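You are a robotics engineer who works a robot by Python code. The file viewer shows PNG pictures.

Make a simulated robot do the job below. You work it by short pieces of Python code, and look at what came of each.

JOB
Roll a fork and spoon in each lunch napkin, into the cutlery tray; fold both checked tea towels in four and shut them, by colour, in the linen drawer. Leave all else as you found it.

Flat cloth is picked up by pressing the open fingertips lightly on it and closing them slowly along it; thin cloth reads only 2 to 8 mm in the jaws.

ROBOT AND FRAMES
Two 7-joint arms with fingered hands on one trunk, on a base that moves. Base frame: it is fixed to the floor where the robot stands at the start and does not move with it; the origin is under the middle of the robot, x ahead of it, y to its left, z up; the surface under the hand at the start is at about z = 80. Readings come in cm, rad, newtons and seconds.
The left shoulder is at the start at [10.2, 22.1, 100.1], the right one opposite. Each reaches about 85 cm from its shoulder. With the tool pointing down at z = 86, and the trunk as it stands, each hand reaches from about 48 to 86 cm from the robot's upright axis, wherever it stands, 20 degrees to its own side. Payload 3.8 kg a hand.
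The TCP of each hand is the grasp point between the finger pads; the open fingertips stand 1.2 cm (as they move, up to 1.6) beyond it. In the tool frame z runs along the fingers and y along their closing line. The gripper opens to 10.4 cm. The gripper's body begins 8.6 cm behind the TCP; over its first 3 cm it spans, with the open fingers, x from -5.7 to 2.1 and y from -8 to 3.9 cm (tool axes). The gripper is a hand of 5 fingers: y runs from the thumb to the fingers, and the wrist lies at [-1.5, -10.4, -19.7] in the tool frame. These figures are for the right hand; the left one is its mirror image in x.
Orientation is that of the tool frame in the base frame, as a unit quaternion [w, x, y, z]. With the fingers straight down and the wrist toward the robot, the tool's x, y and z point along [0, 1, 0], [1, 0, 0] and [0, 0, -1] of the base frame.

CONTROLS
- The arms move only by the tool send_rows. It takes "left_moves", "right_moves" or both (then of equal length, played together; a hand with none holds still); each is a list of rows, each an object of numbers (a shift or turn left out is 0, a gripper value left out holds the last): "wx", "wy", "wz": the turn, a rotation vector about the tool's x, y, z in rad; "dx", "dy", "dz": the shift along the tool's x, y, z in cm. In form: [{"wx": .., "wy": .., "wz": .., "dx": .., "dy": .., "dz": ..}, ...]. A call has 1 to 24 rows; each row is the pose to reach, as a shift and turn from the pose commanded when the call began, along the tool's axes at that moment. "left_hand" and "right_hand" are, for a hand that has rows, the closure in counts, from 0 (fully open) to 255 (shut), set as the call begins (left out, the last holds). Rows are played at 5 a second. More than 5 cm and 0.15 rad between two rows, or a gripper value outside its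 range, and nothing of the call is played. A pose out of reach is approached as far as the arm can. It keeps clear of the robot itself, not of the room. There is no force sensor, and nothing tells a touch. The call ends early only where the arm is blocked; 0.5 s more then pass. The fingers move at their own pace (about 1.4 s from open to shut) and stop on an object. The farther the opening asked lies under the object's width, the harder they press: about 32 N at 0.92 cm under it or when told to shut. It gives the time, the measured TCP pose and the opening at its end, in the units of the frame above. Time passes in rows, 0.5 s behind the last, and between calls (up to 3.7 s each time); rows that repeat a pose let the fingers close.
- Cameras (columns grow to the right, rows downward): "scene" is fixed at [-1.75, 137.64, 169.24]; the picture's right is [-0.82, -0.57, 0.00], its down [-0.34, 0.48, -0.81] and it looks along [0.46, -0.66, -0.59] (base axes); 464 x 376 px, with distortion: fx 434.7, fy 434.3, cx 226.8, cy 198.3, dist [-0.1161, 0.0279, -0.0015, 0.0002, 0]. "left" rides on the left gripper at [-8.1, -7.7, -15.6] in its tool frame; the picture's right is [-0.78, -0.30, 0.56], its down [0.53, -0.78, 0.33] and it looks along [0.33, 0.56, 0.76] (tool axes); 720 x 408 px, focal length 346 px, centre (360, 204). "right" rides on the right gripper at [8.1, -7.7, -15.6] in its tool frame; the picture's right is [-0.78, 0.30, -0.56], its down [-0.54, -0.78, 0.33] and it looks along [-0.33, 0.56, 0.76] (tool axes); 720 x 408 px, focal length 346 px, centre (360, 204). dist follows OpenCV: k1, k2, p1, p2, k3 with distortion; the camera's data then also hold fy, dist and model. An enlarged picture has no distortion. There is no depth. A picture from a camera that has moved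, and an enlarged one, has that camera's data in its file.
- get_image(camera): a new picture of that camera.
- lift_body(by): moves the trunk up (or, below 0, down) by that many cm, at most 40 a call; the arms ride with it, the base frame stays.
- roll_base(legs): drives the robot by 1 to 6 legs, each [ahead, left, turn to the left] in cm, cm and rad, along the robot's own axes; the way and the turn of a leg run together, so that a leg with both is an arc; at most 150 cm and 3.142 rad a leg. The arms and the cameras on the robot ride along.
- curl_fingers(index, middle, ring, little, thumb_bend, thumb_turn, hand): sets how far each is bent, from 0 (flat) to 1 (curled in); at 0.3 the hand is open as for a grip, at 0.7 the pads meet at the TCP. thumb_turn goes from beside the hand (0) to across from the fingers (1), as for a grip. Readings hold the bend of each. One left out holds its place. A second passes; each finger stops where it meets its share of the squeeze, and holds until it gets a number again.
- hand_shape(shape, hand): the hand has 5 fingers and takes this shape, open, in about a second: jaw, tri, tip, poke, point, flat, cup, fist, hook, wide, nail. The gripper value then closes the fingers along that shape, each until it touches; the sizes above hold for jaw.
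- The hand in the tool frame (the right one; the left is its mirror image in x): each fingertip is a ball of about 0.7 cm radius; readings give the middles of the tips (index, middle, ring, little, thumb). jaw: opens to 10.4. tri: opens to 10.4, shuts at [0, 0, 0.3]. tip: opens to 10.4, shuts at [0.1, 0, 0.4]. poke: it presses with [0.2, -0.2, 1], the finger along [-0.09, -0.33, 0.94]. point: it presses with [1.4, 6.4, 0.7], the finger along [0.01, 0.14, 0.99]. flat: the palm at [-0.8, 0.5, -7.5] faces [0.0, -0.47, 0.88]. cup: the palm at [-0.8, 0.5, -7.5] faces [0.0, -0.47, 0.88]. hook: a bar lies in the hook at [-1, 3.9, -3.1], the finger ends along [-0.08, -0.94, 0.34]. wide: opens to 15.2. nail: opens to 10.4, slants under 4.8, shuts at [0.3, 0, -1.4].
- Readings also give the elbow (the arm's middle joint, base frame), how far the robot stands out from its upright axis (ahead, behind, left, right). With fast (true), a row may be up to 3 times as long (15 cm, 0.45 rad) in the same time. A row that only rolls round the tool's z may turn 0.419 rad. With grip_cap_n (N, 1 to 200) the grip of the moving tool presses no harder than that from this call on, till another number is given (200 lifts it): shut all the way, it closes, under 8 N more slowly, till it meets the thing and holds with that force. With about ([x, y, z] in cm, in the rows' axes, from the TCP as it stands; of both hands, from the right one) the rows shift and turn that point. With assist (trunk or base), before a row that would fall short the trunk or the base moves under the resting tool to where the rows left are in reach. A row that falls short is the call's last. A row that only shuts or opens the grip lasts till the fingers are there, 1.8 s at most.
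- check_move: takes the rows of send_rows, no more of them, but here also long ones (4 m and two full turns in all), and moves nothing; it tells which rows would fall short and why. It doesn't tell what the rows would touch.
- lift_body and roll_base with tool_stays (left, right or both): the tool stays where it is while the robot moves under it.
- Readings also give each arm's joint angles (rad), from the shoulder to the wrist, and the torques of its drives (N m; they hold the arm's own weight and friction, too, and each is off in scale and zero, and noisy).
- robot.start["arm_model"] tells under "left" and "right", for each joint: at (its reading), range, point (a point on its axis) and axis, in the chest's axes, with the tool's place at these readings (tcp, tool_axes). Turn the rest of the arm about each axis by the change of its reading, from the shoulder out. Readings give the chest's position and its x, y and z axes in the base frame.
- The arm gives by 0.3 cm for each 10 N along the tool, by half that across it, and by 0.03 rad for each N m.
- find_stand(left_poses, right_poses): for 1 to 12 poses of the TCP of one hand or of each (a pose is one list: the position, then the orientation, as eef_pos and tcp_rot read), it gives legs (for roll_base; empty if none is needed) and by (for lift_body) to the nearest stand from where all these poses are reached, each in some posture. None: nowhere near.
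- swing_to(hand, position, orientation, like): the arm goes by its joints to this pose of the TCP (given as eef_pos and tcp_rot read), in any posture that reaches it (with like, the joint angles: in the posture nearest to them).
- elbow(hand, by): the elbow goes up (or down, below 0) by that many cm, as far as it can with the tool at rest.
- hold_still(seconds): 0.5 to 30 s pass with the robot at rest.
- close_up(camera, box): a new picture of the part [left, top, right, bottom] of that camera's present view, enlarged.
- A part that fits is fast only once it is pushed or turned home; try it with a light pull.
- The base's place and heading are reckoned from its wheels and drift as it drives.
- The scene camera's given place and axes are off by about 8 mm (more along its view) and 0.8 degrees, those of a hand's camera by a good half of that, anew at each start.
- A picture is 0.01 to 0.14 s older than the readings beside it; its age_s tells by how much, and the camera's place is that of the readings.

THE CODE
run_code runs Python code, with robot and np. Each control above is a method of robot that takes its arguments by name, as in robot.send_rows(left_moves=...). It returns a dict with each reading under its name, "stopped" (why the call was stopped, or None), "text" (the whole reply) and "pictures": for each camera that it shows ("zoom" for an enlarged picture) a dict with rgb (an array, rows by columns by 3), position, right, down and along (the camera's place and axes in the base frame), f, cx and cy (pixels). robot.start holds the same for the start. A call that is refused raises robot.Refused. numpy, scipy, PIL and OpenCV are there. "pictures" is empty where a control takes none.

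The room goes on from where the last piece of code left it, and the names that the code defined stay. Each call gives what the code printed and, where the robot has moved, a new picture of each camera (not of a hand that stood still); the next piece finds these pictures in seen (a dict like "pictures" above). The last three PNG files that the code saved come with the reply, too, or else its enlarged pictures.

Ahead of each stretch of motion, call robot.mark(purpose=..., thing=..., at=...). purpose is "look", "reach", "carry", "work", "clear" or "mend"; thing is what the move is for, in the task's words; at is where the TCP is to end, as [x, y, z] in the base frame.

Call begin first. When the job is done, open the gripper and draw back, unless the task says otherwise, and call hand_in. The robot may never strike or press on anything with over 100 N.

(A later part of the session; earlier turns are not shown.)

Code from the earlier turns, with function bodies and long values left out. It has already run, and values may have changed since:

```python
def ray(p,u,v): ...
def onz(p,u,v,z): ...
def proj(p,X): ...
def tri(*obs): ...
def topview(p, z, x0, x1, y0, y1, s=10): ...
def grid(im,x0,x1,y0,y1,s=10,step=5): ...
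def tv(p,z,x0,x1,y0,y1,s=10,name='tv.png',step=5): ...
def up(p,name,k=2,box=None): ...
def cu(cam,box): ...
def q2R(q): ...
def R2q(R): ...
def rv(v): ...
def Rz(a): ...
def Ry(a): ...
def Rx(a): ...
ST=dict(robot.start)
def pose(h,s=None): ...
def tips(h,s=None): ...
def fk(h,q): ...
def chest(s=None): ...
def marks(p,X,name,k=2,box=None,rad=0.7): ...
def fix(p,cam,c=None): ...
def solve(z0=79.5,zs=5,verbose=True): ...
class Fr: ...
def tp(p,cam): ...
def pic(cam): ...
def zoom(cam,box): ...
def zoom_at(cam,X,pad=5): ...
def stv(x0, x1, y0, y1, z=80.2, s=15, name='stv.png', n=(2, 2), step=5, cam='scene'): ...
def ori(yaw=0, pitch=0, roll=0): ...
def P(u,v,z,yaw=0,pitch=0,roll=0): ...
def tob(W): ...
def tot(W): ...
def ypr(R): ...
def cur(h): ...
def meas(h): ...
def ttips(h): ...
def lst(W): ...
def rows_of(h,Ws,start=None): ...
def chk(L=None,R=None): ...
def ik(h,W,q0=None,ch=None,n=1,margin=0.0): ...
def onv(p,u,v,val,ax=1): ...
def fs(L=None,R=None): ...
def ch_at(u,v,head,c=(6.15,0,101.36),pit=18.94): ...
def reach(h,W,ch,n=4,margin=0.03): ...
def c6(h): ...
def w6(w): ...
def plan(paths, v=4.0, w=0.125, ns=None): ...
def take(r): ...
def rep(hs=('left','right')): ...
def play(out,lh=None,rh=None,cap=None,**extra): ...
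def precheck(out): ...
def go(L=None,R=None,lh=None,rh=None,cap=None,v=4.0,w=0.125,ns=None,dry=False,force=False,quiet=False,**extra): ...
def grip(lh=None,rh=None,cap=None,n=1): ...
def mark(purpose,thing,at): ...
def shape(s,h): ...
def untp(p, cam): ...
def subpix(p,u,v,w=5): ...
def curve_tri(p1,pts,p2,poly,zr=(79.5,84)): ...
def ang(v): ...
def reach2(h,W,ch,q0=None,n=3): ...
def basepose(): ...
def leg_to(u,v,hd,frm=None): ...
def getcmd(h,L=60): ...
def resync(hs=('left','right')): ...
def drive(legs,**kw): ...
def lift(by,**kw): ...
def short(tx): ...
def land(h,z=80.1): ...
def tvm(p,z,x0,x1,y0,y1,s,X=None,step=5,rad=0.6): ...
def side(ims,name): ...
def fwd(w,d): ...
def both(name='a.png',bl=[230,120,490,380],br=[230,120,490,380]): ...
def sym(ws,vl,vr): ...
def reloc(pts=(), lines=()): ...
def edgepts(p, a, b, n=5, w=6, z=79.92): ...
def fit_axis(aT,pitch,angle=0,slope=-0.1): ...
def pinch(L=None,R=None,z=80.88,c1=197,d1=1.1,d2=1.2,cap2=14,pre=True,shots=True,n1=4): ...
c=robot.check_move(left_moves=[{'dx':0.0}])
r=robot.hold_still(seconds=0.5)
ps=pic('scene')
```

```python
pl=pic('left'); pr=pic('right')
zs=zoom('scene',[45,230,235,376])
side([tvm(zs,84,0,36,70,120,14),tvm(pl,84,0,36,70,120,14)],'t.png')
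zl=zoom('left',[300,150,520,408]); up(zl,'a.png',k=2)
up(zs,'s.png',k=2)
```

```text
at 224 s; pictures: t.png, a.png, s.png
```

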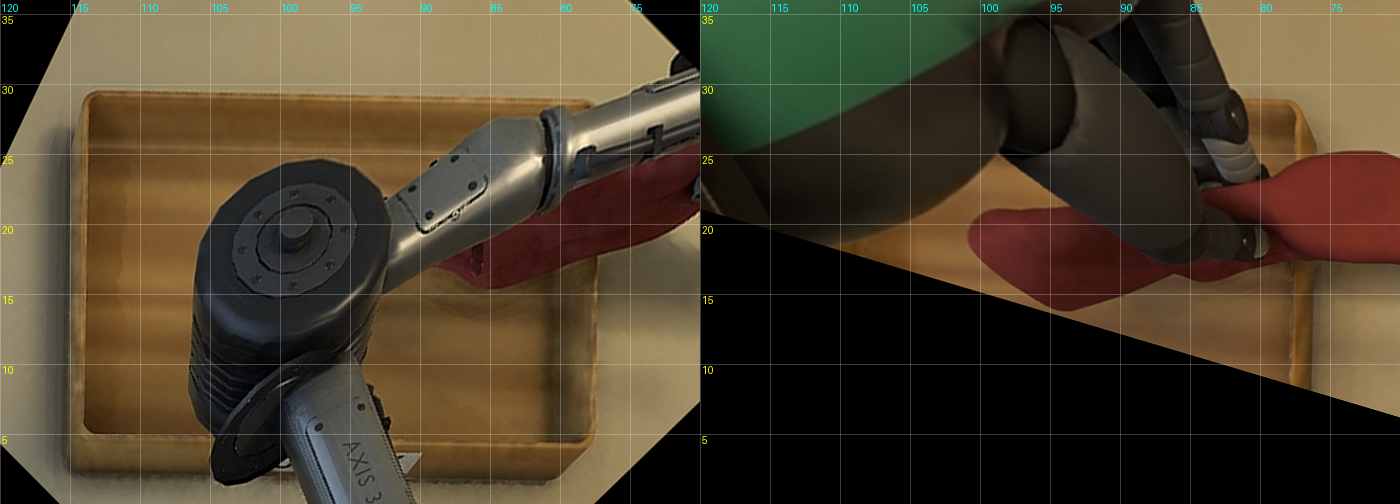

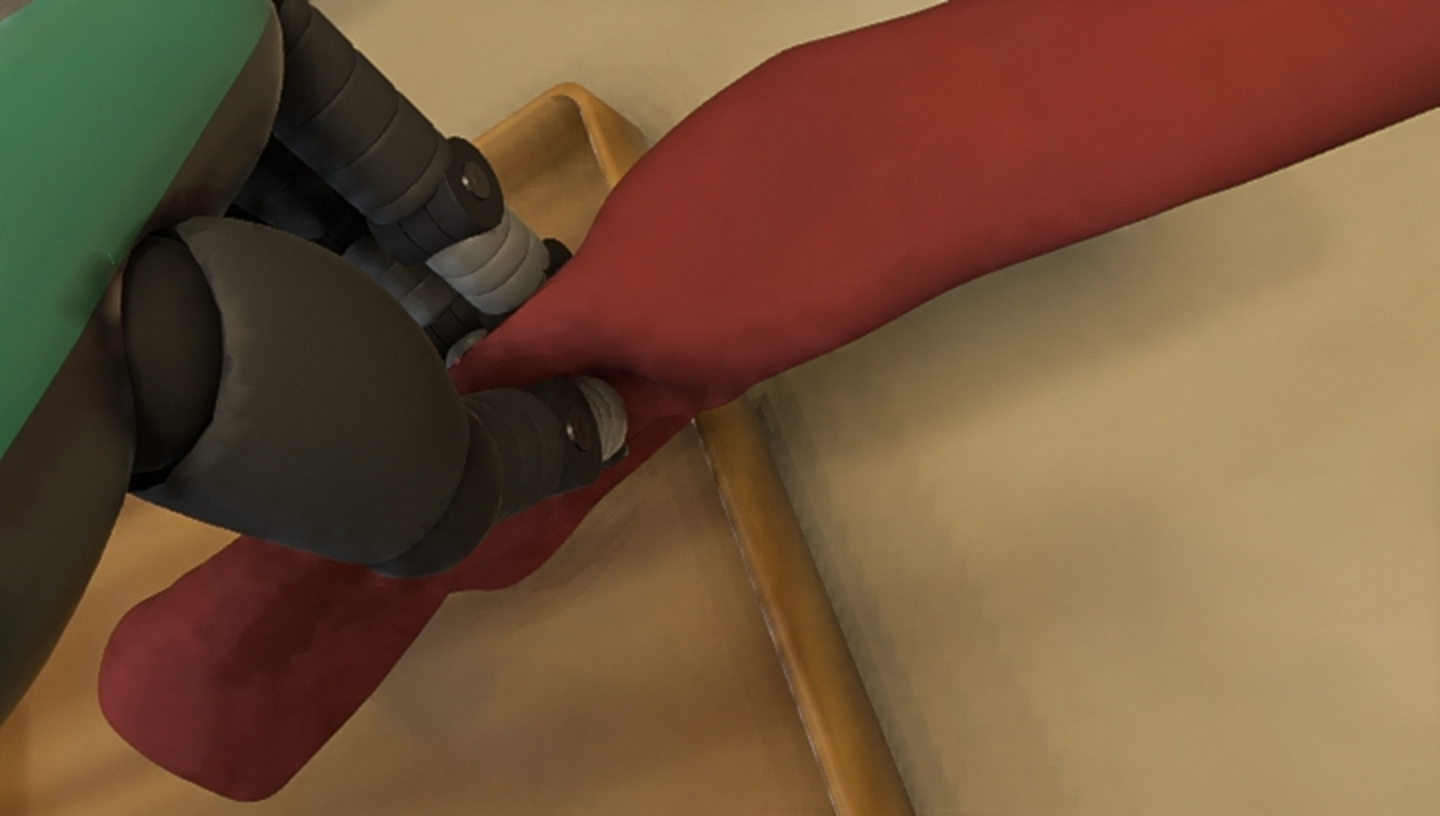

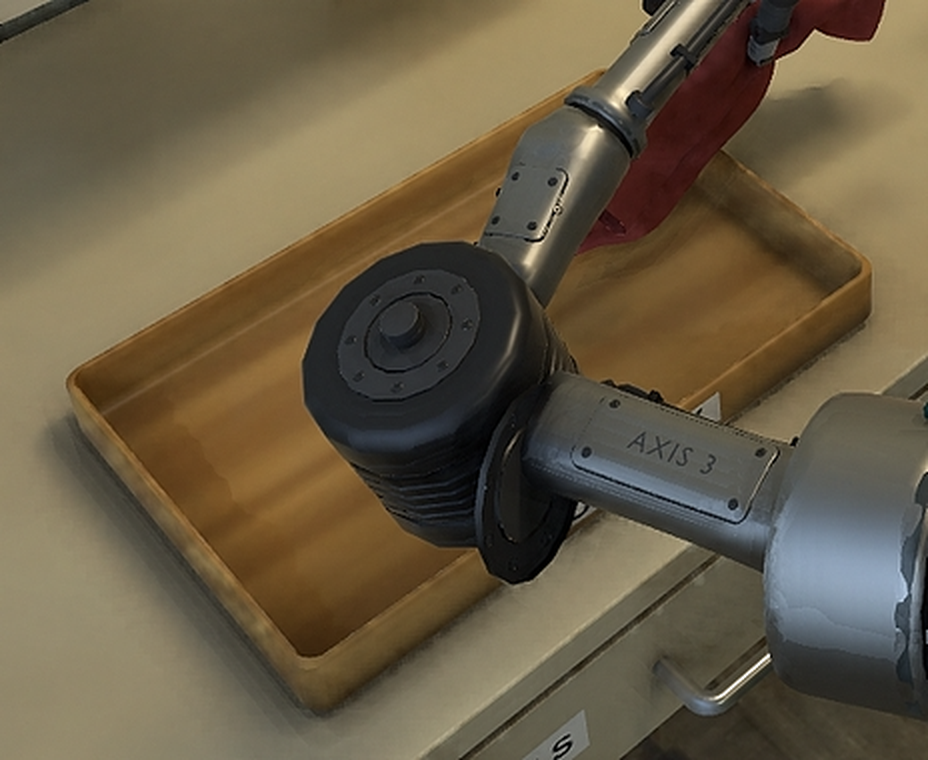

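```python
mark('carry','red napkin roll into the cutlery tray',(22.3,95.7,82.3))
go(L=[(15.3,88,93,0,3,0),(15,95.5,90.5,0,3,0),(16.5,95.7,87.5,0,0,0),(20,95.7,84.3,0,-6,0),(22.3,95.7,82.6,0,-10,0)],
   R=[(12,50,93.3,-15,0,0),(11,57,93.3,-15,0,0),(10.5,59,93.3,-15,0,0),(10,60,93.3,-15,0,0),(10,60.5,93.3,-15,0,0)],ns=[5,4,2,3,3])
pl=pic('left'); pr=pic('right'); zs=zoom('scene',[45,210,235,376]); up(zs,'s.png',k=2)
```

```text
left at [22.29 95.63 82.73] [ -0.  -10.    0.4] err [-0.01 -0.07  0.13] w 0.0 tipz [82.39 82.35 82.79 83.85 82.61] elbow [-10. 118. 101.]
right at [10.02 60.58 93.2 ] [-15.2   0.   -0.2] err [ 0.02  0.08 -0.1 ] w 0.0 tipz [ 92.82  92.79  99.77 100.26  92.9 ] elbow [-12.  32. 107.]
at 228 s; pictures: scene, right, left, s.png
```

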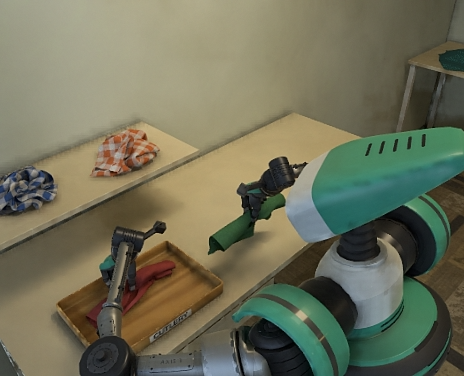

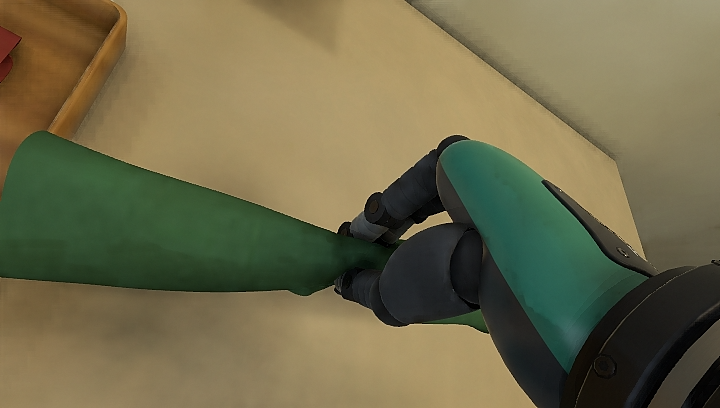

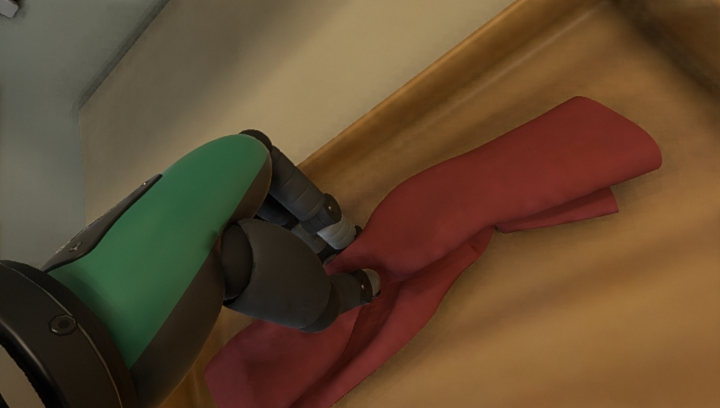

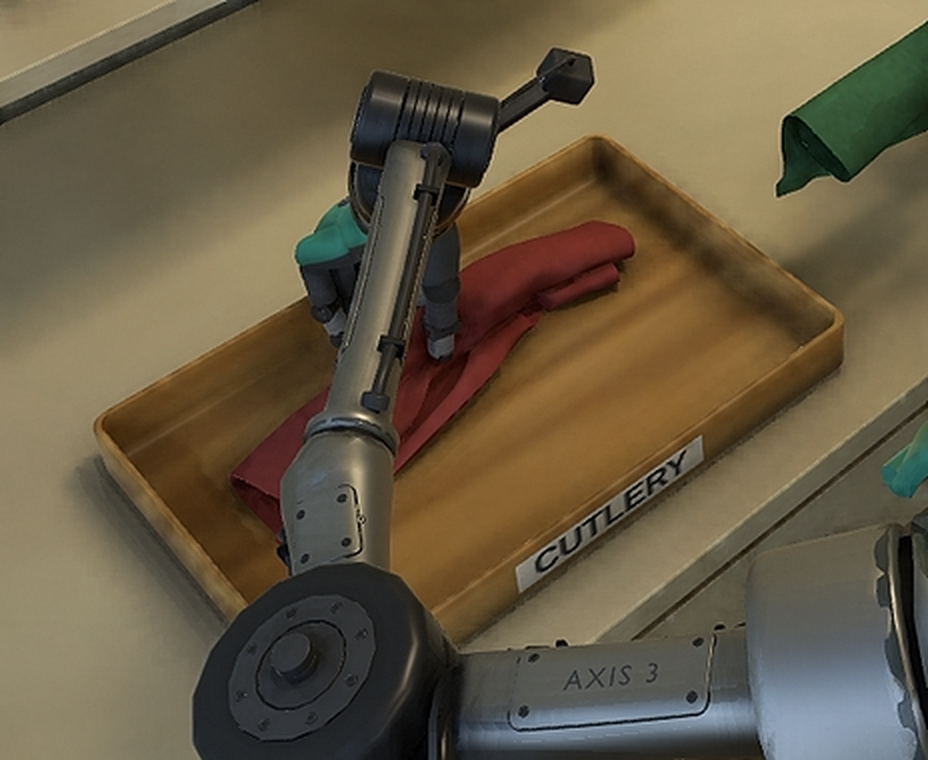

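```python
side([tvm(zs,81,2,32,74,118,16),tvm(pl,81,2,32,74,118,16)],'t.png')
zl=zoom('left',[190,200,520,408]); up(zl,'a.png',k=2)
```

```text
at 232 s; pictures: t.png, a.png
```

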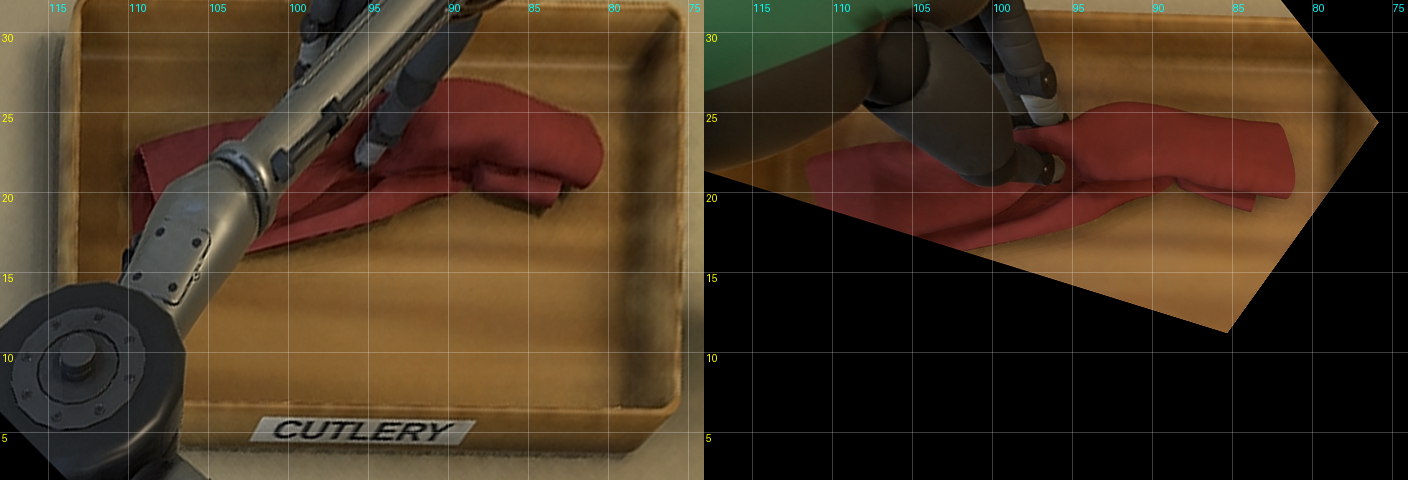

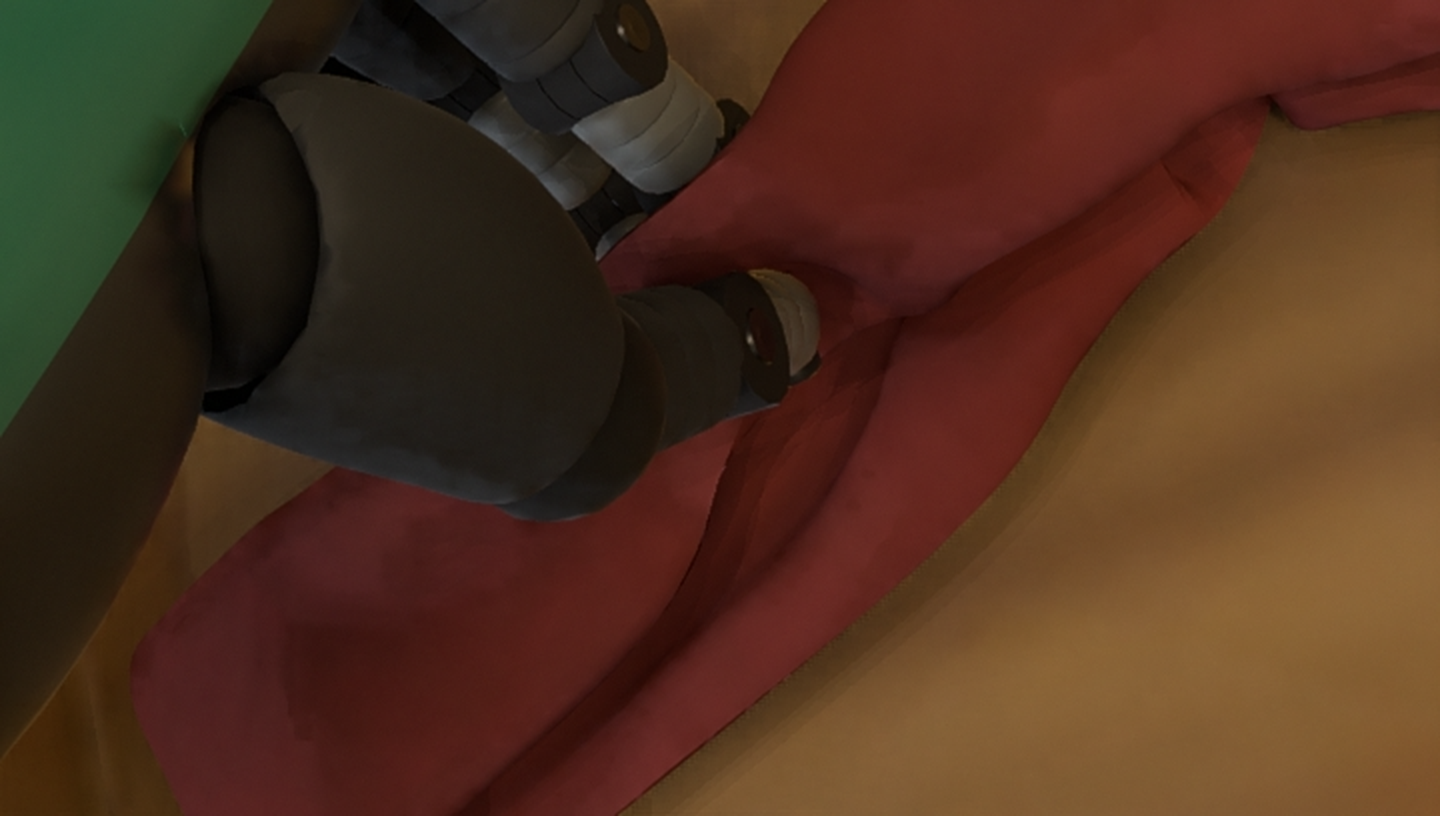

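```python
mark('work','roll the red napkin onto its tail',(20.7,95.7,82.2))
go(L=[(20.7,95.7,82.2,4,22,0)],ns=[5])
pl=pic('left'); zs=zoom('scene',[45,210,235,376])
side([tvm(zs,81,2,32,74,118,16),tvm(pl,81,2,32,74,118,16)],'t.png')
```

```text
left at [20.8  95.67 82.81] [ 3.9 22.3 -0. ] err [ 0.1  -0.03  0.61] w 0.0 tipz [82.49 82.49 82.82 83.94 81.96] elbow [-16. 123. 100.]
at 234 s; pictures: scene, left, t.png
```

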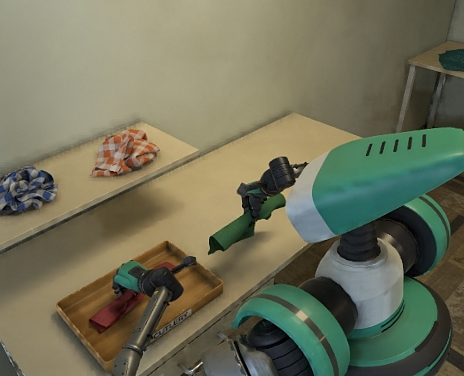

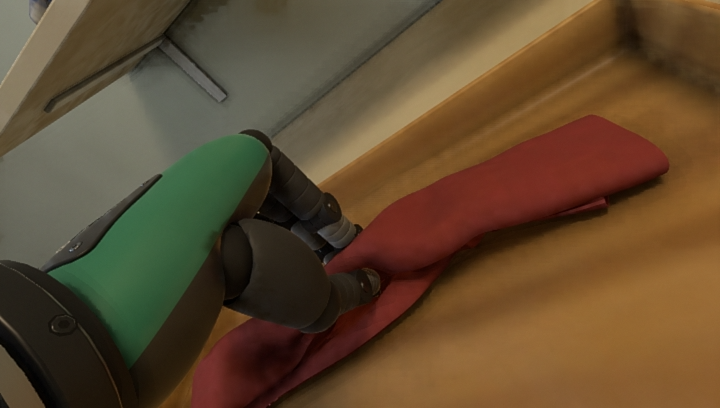

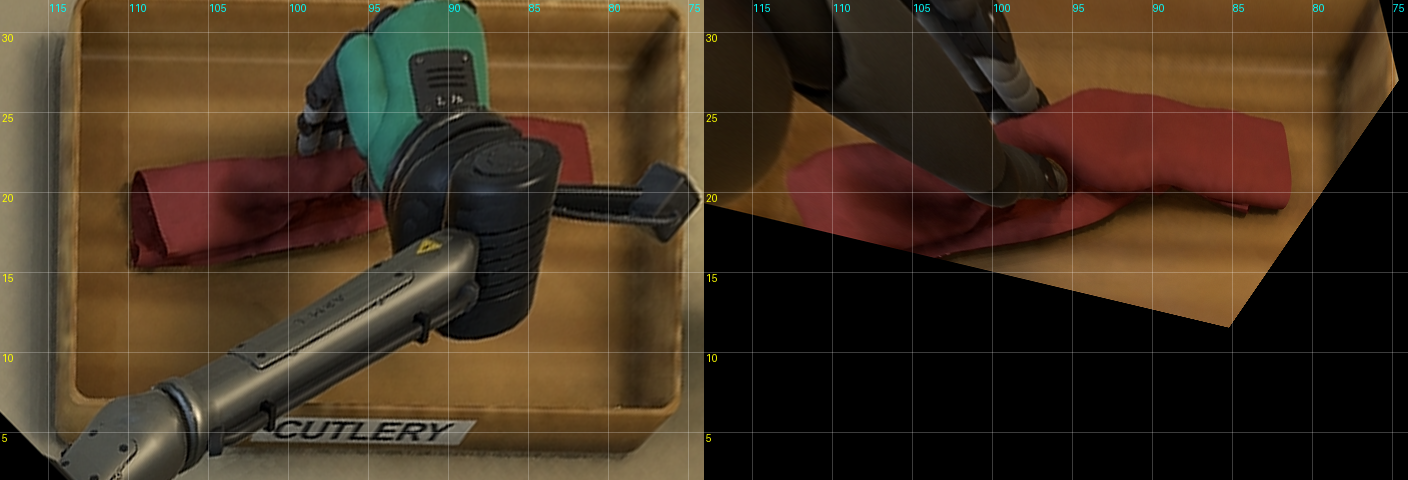

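```python
mark('clear','red napkin roll',(19,96,92))
go(L=[(20.9,95.7,83.0,4,16,0),(20.9,95.7,83.6,4,12,0),(20,96,91,2,10,0)],lh=140,ns=[3,2,3])
pl=pic('left'); zs=zoom('scene',[45,210,235,376])
side([tvm(zs,81,2,32,74,118,16),tvm(pl,81,2,32,74,118,16)],'t.png')
```

```text
left at [19.85 96.2  90.83] [ 2.2 10.1 -0.1] err [-0.15  0.2  -0.17] w 4.7 tipz [90.85 90.93 91.33 92.55 89.97] elbow [-14. 123. 103.]
at 236 s; pictures: scene, left, t.png
```

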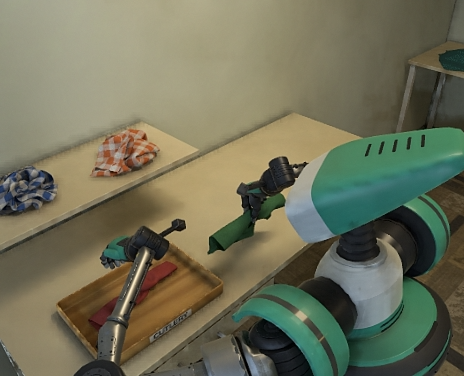

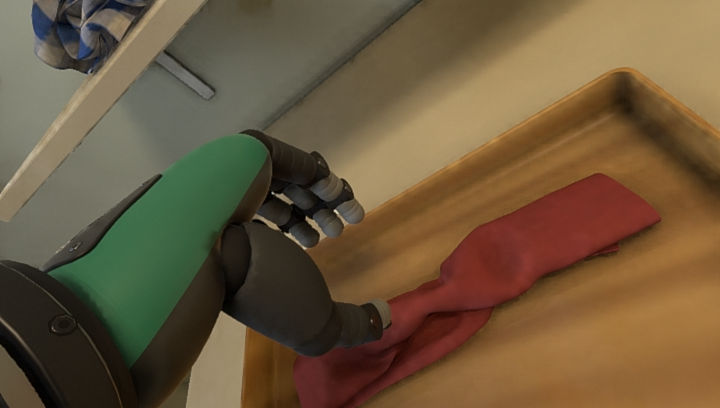

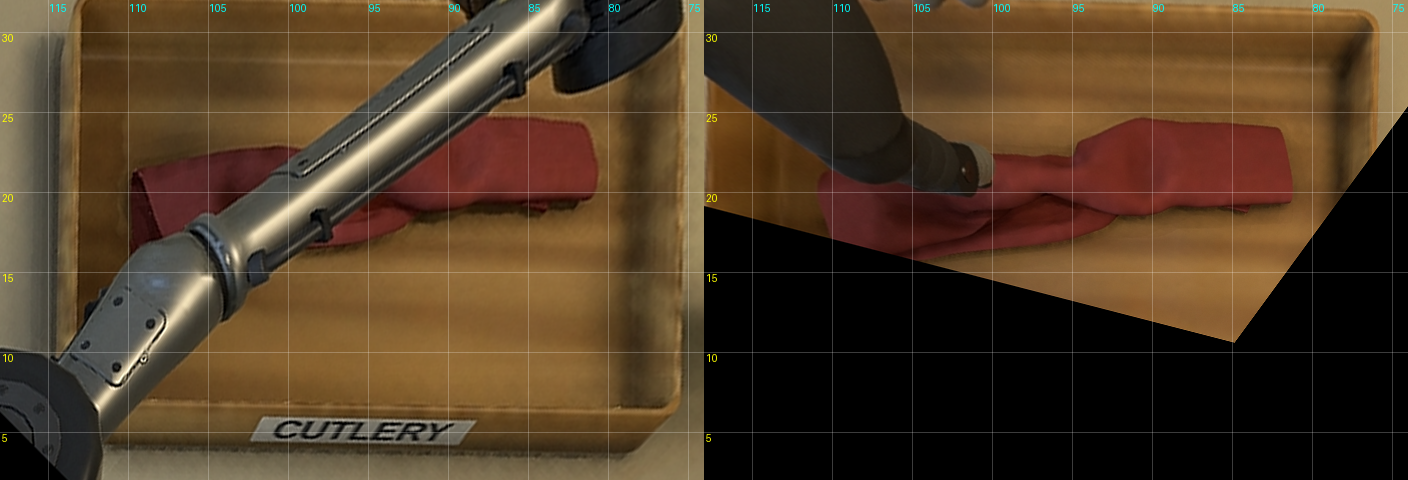

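```python
pr=pic('right'); zs=zoom('scene',[190,170,300,265])
print(tri((pr,22,200),(zs,125,300)))
up(zs,'s.png',k=2)
Lw=[(18,112,99,5,15,0),(16,120,108,10,25,0),(16,120,110,10,28,0),(16,120,111,10,30,0),(16,120,111,10,30,0)]
Rw=[(9,76,93,-15,0,0),(7.5,93.5,91,-15,0,0),(7.6,95,87,-15,0,0),(9.6,95,84.4,-15,5,0),(11.6,95,82.8,-15,12,0)]
go(L=Lw,R=Rw,ns=[5,5,3,3,3],dry=True)
```

```text
(array([ 9.43, 74.67, 92.23]), [0.3, 0.3])
19 rows every row is in reach
left fingertips at the last pose, as now bent (base frame): [[67.7, 109.9, 112.1], [67.8, 111.6, 112.1], [67.6, 113.2, 112.5], [67.2, 114.7, 113.7], [62.3, 110.5, 109.1]]
right fingertips at the last pose, as now bent (base frame): [[57.0, 87.5, 82.5], [56.4, 85.7, 82.5], [53.5, 85.2, 89.1], [52.9, 84.2, 89.5], [55.4, 87.0, 82.3]]
at 237 s; pictures: scene, s.png
```

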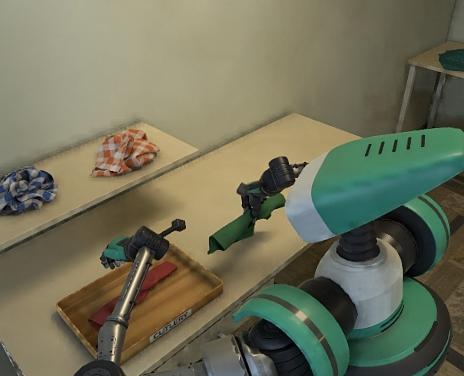

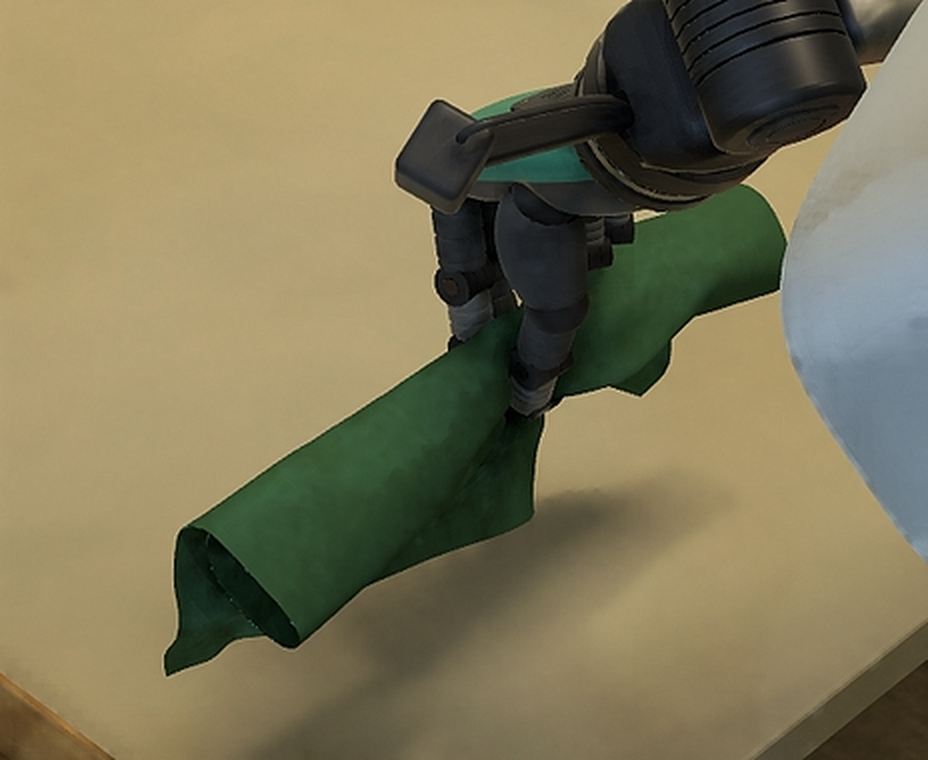

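```python
mark('carry','green napkin roll into the cutlery tray',(12,95.3,82.8))
Rw=[(9.3,76,93,-15,0,0),(8.4,94,91,-15,0,0),(8.5,95.3,87,-15,0,0),(10.3,95.3,84.4,-15,5,0),(12,95.3,82.9,-15,12,0)]
go(L=Lw,R=Rw,ns=[5,5,3,3,3])
pl=pic('left'); pr=pic('right'); zs=zoom('scene',[45,210,235,376])
side([tvm(zs,81,2,32,74,118,16),tvm(pr,81,2,32,74,118,16)],'t.png')
```

```text
left at [ 15.98 120.07 110.87] [10.  29.8  0. ] err [-0.02  0.07 -0.13] w 4.7 tipz [111.89 112.01 112.37 113.55 109.06] elbow [-32. 128. 111.]
right at [11.9  95.32 82.99] [-15.   12.    0.1] err [-0.1   0.02  0.09] w 0.0 tipz [82.68 82.7  89.3  89.77 82.51] elbow [ -3.  65. 105.]
at 241 s; pictures: scene, right, left, t.png
```

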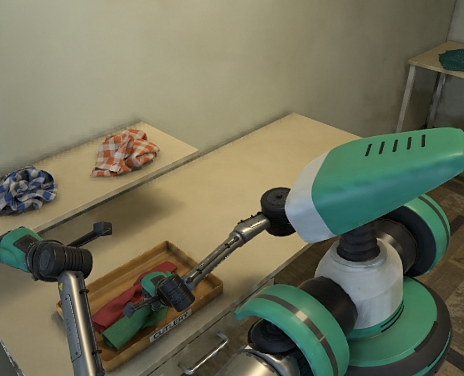

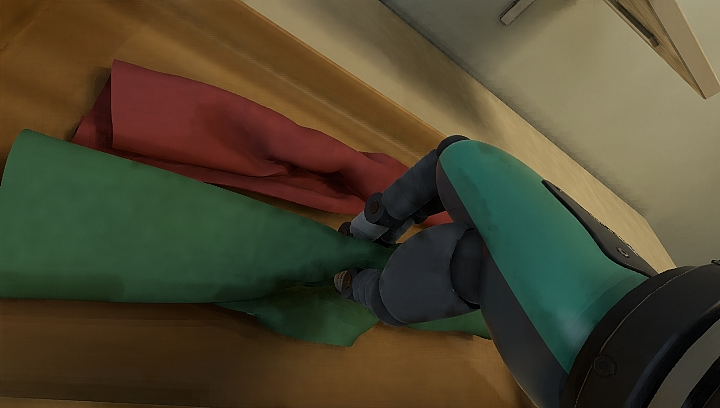

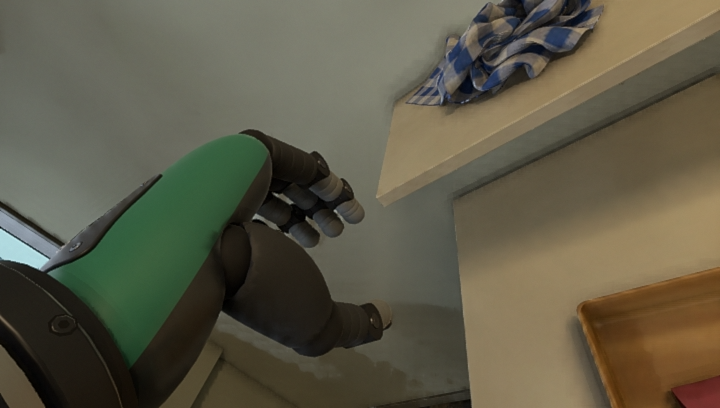

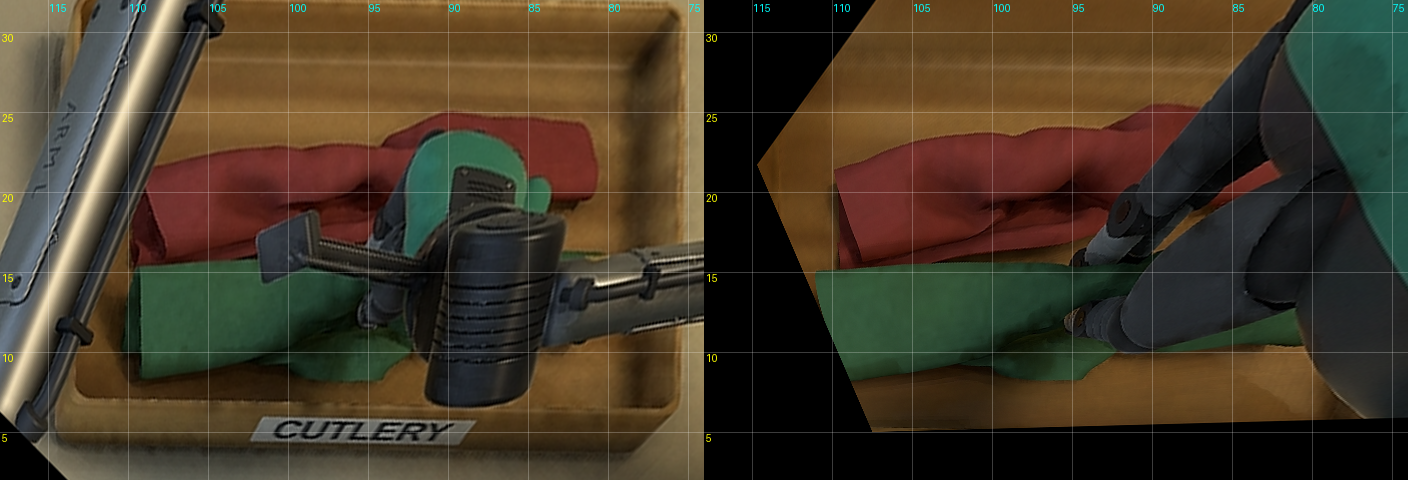

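```python
go(R=[(11.2,95.3,82.4,-15,15,0)],ns=[2],quiet=True)
mark('clear','green napkin roll',(11,92,93))
go(R=[(11.2,95.3,82.7,-15,12,0),(11.2,95.3,83.6,-15,10,0),(11.2,94,92,-10,10,0)],rh=140,ns=[3,2,3])
pl=pic('left'); pr=pic('right'); zs=zoom('scene',[45,210,235,376])
side([tvm(zs,81,2,32,74,118,16),tvm(pr,81,2,32,74,118,16)],'t.png')
```

```text
right at [11.   94.08 92.  ] [-10.2  10.1   0.2] err [-0.2   0.08  0.  ] w 4.68 tipz [92.18 92.11 97.2  98.   91.18] elbow [ -2.  62. 109.]
at 245 s; pictures: scene, right, t.png
```

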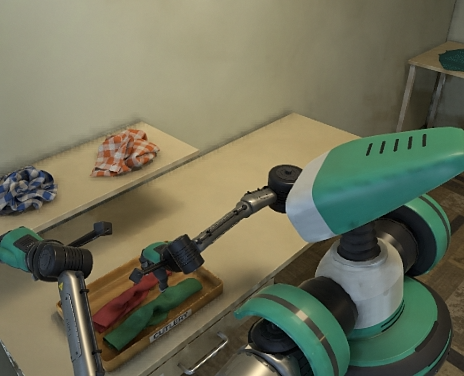

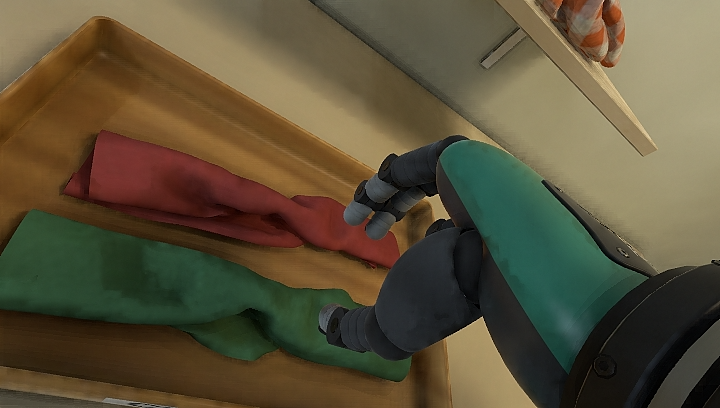

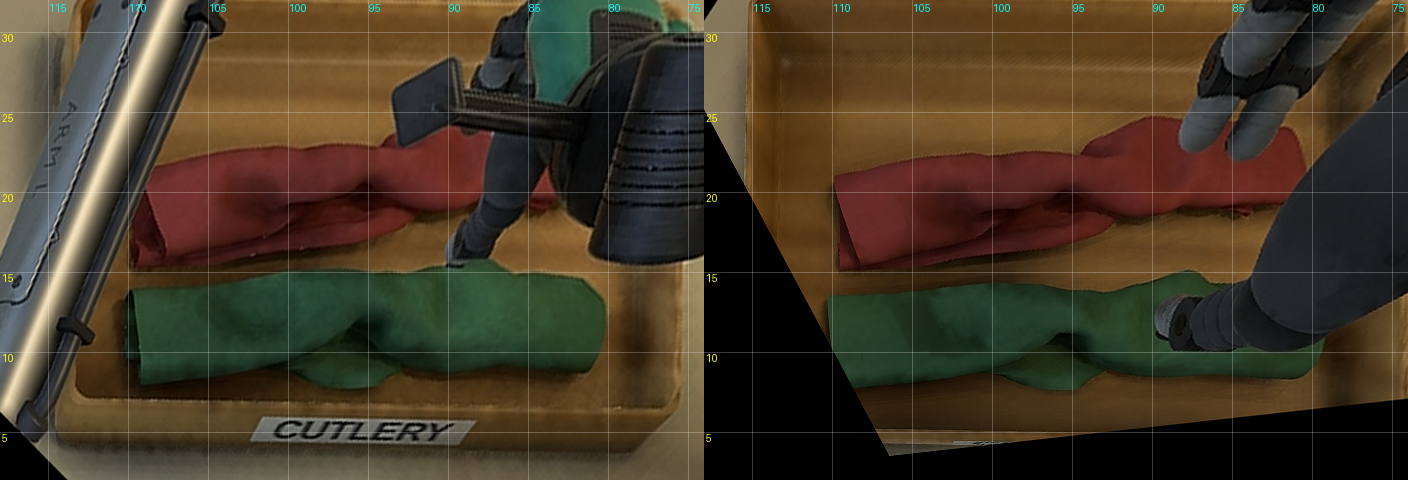

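```python
zo=zoom('scene',[85,115,167,185]); zb=zoom('scene',[0,155,72,222])
up(zo,'o.png',k=3); up(zb,'b.png',k=3)
zl=zoom('left',[395,0,620,120]); up(zl,'a.png',k=2)
```

```text
at 245 s; pictures: o.png, b.png, a.png
```

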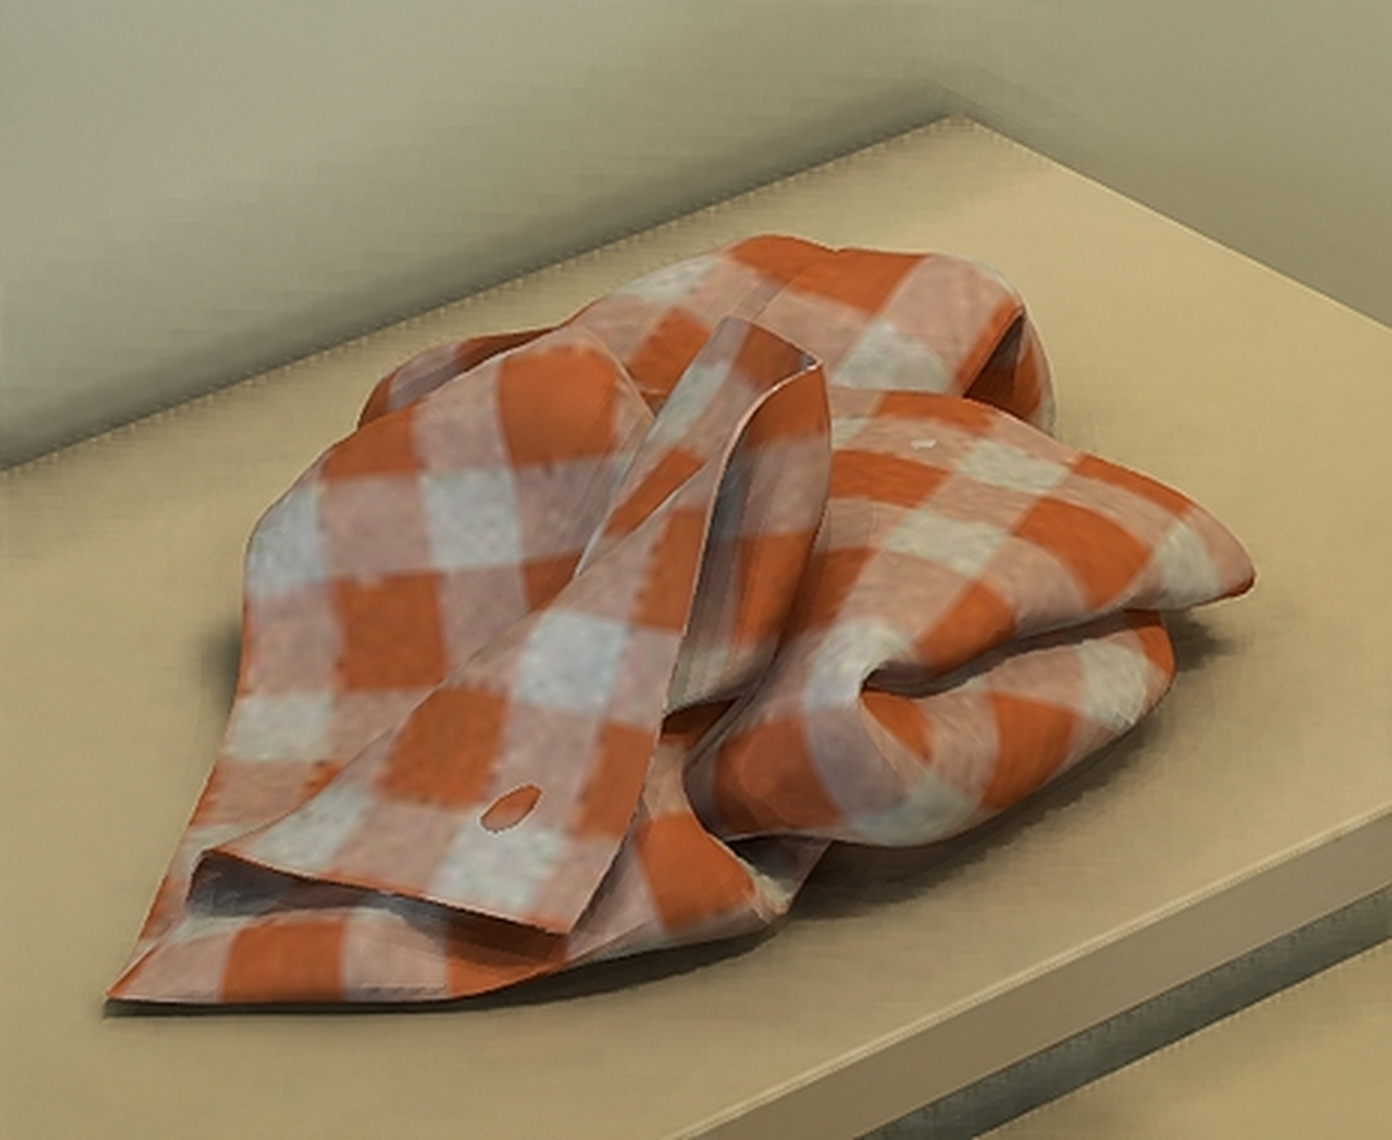

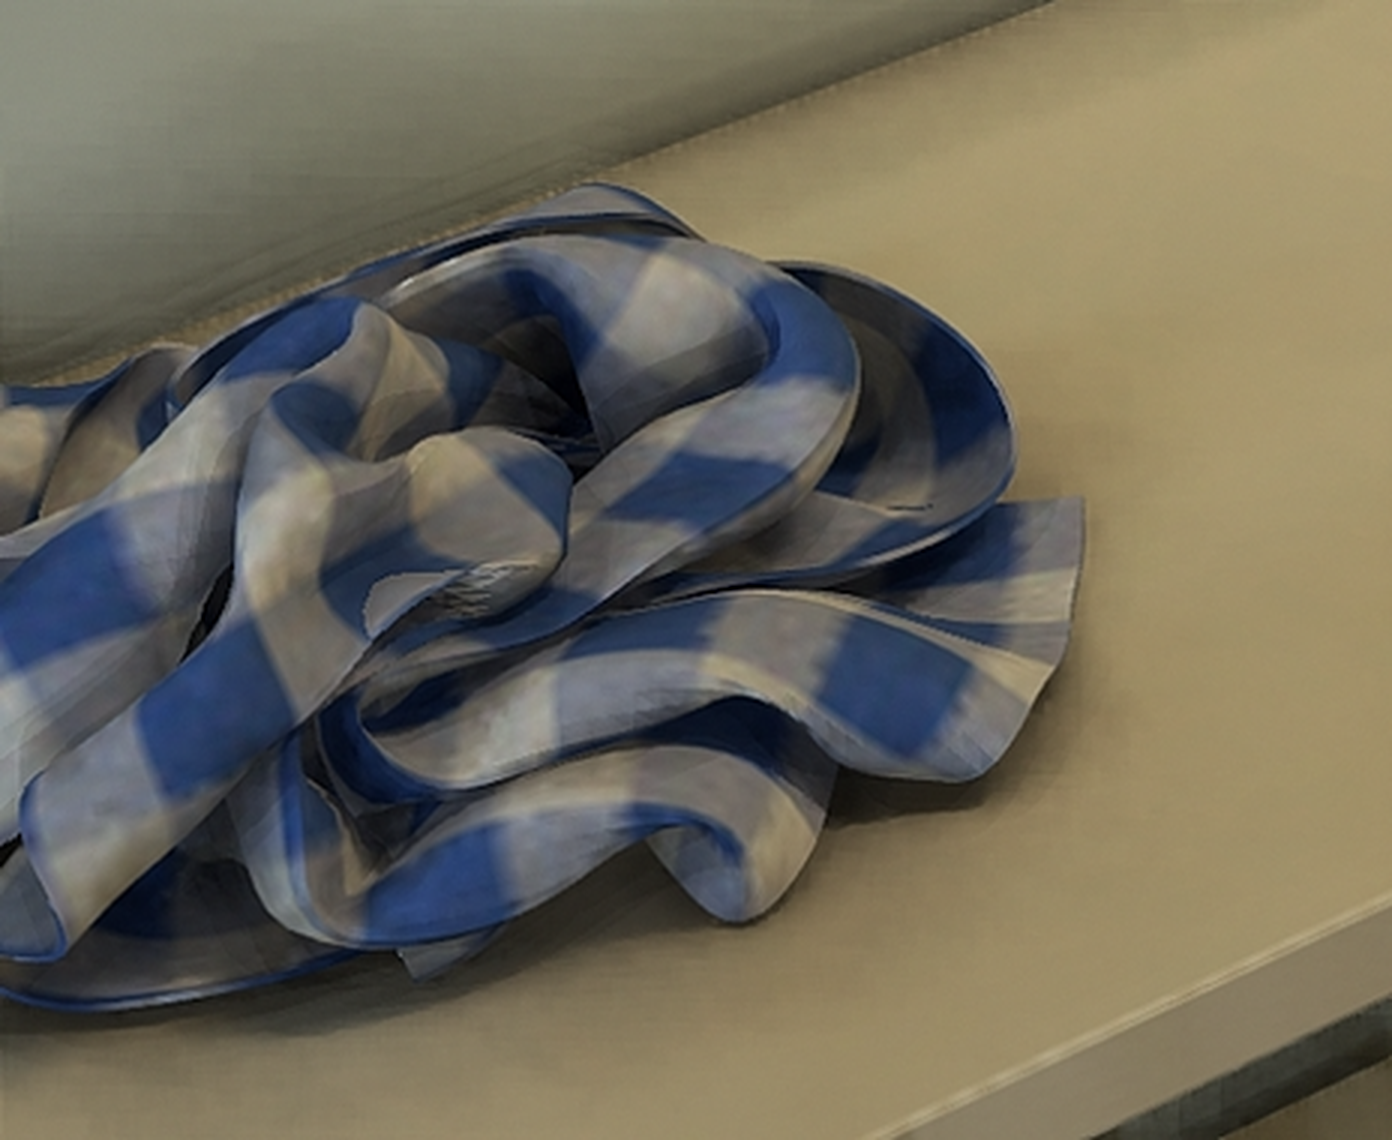

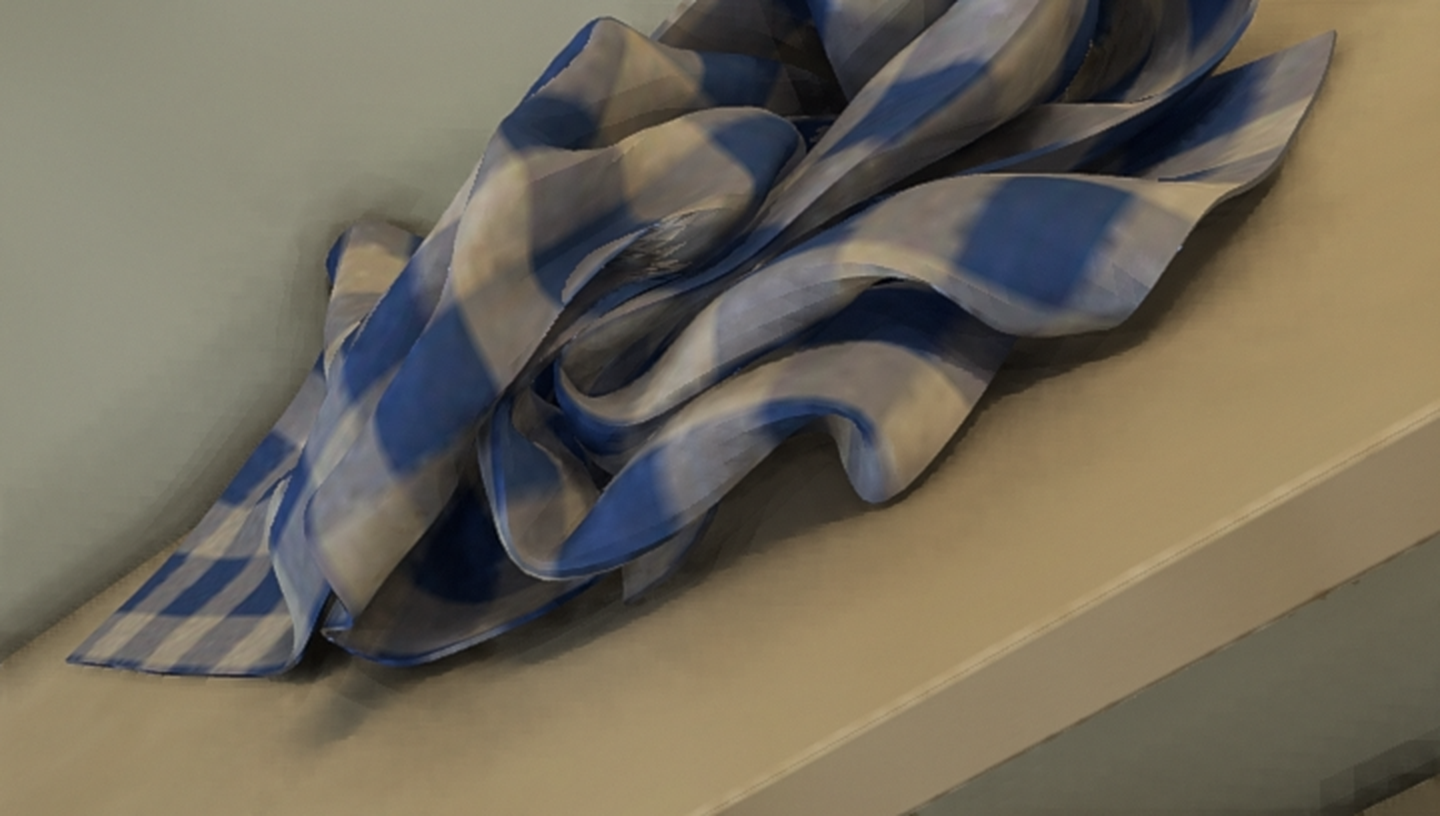

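```python
C=tri((zb,1083/3,497/3),(zl,1335/2,32/2)); print('C',C)
print('E',tri((zb,415/3,978/3),(zl,630/2,603/2)))
print('fold tip',tri((zb,745/3,921/3),(zl,877/2,502/2)))
print('D',onz(zl,68/2,660/2,104))
print('B',onz(zo,108/3,1000/3,104.3),'A',onz(zo,565/3,935/3,105.5))
pl=pic('left'); pr=pic('right'); ps=pic('scene')
zr=zoom('right',[500,0,680,170]); up(zr,'a.png',k=2)
side([tvm(zo,104.2,34,66,62,96,18),tvm(zb,104.2,34,66,98,132,18)],'t.png')
print(ST['trunk travel left (down, up)'],ST['chest position'])
```

```text
C (array([ 49.44,  97.66, 103.94]), [0.08, 0.08])
E (array([ 44.08, 111.1 , 104.02]), [0.07, 0.07])
fold tip (array([ 41.25, 107.16, 104.44]), [0.1, 0.1])
D [ 61.59 124.32 104.  ]
B [ 45.91  89.3  104.3 ] A [ 40.24  83.45 105.5 ]
[-16.9, 28.7] [7.63, 76.74, 109.35]
at 245 s; pictures: a.png, t.png
```

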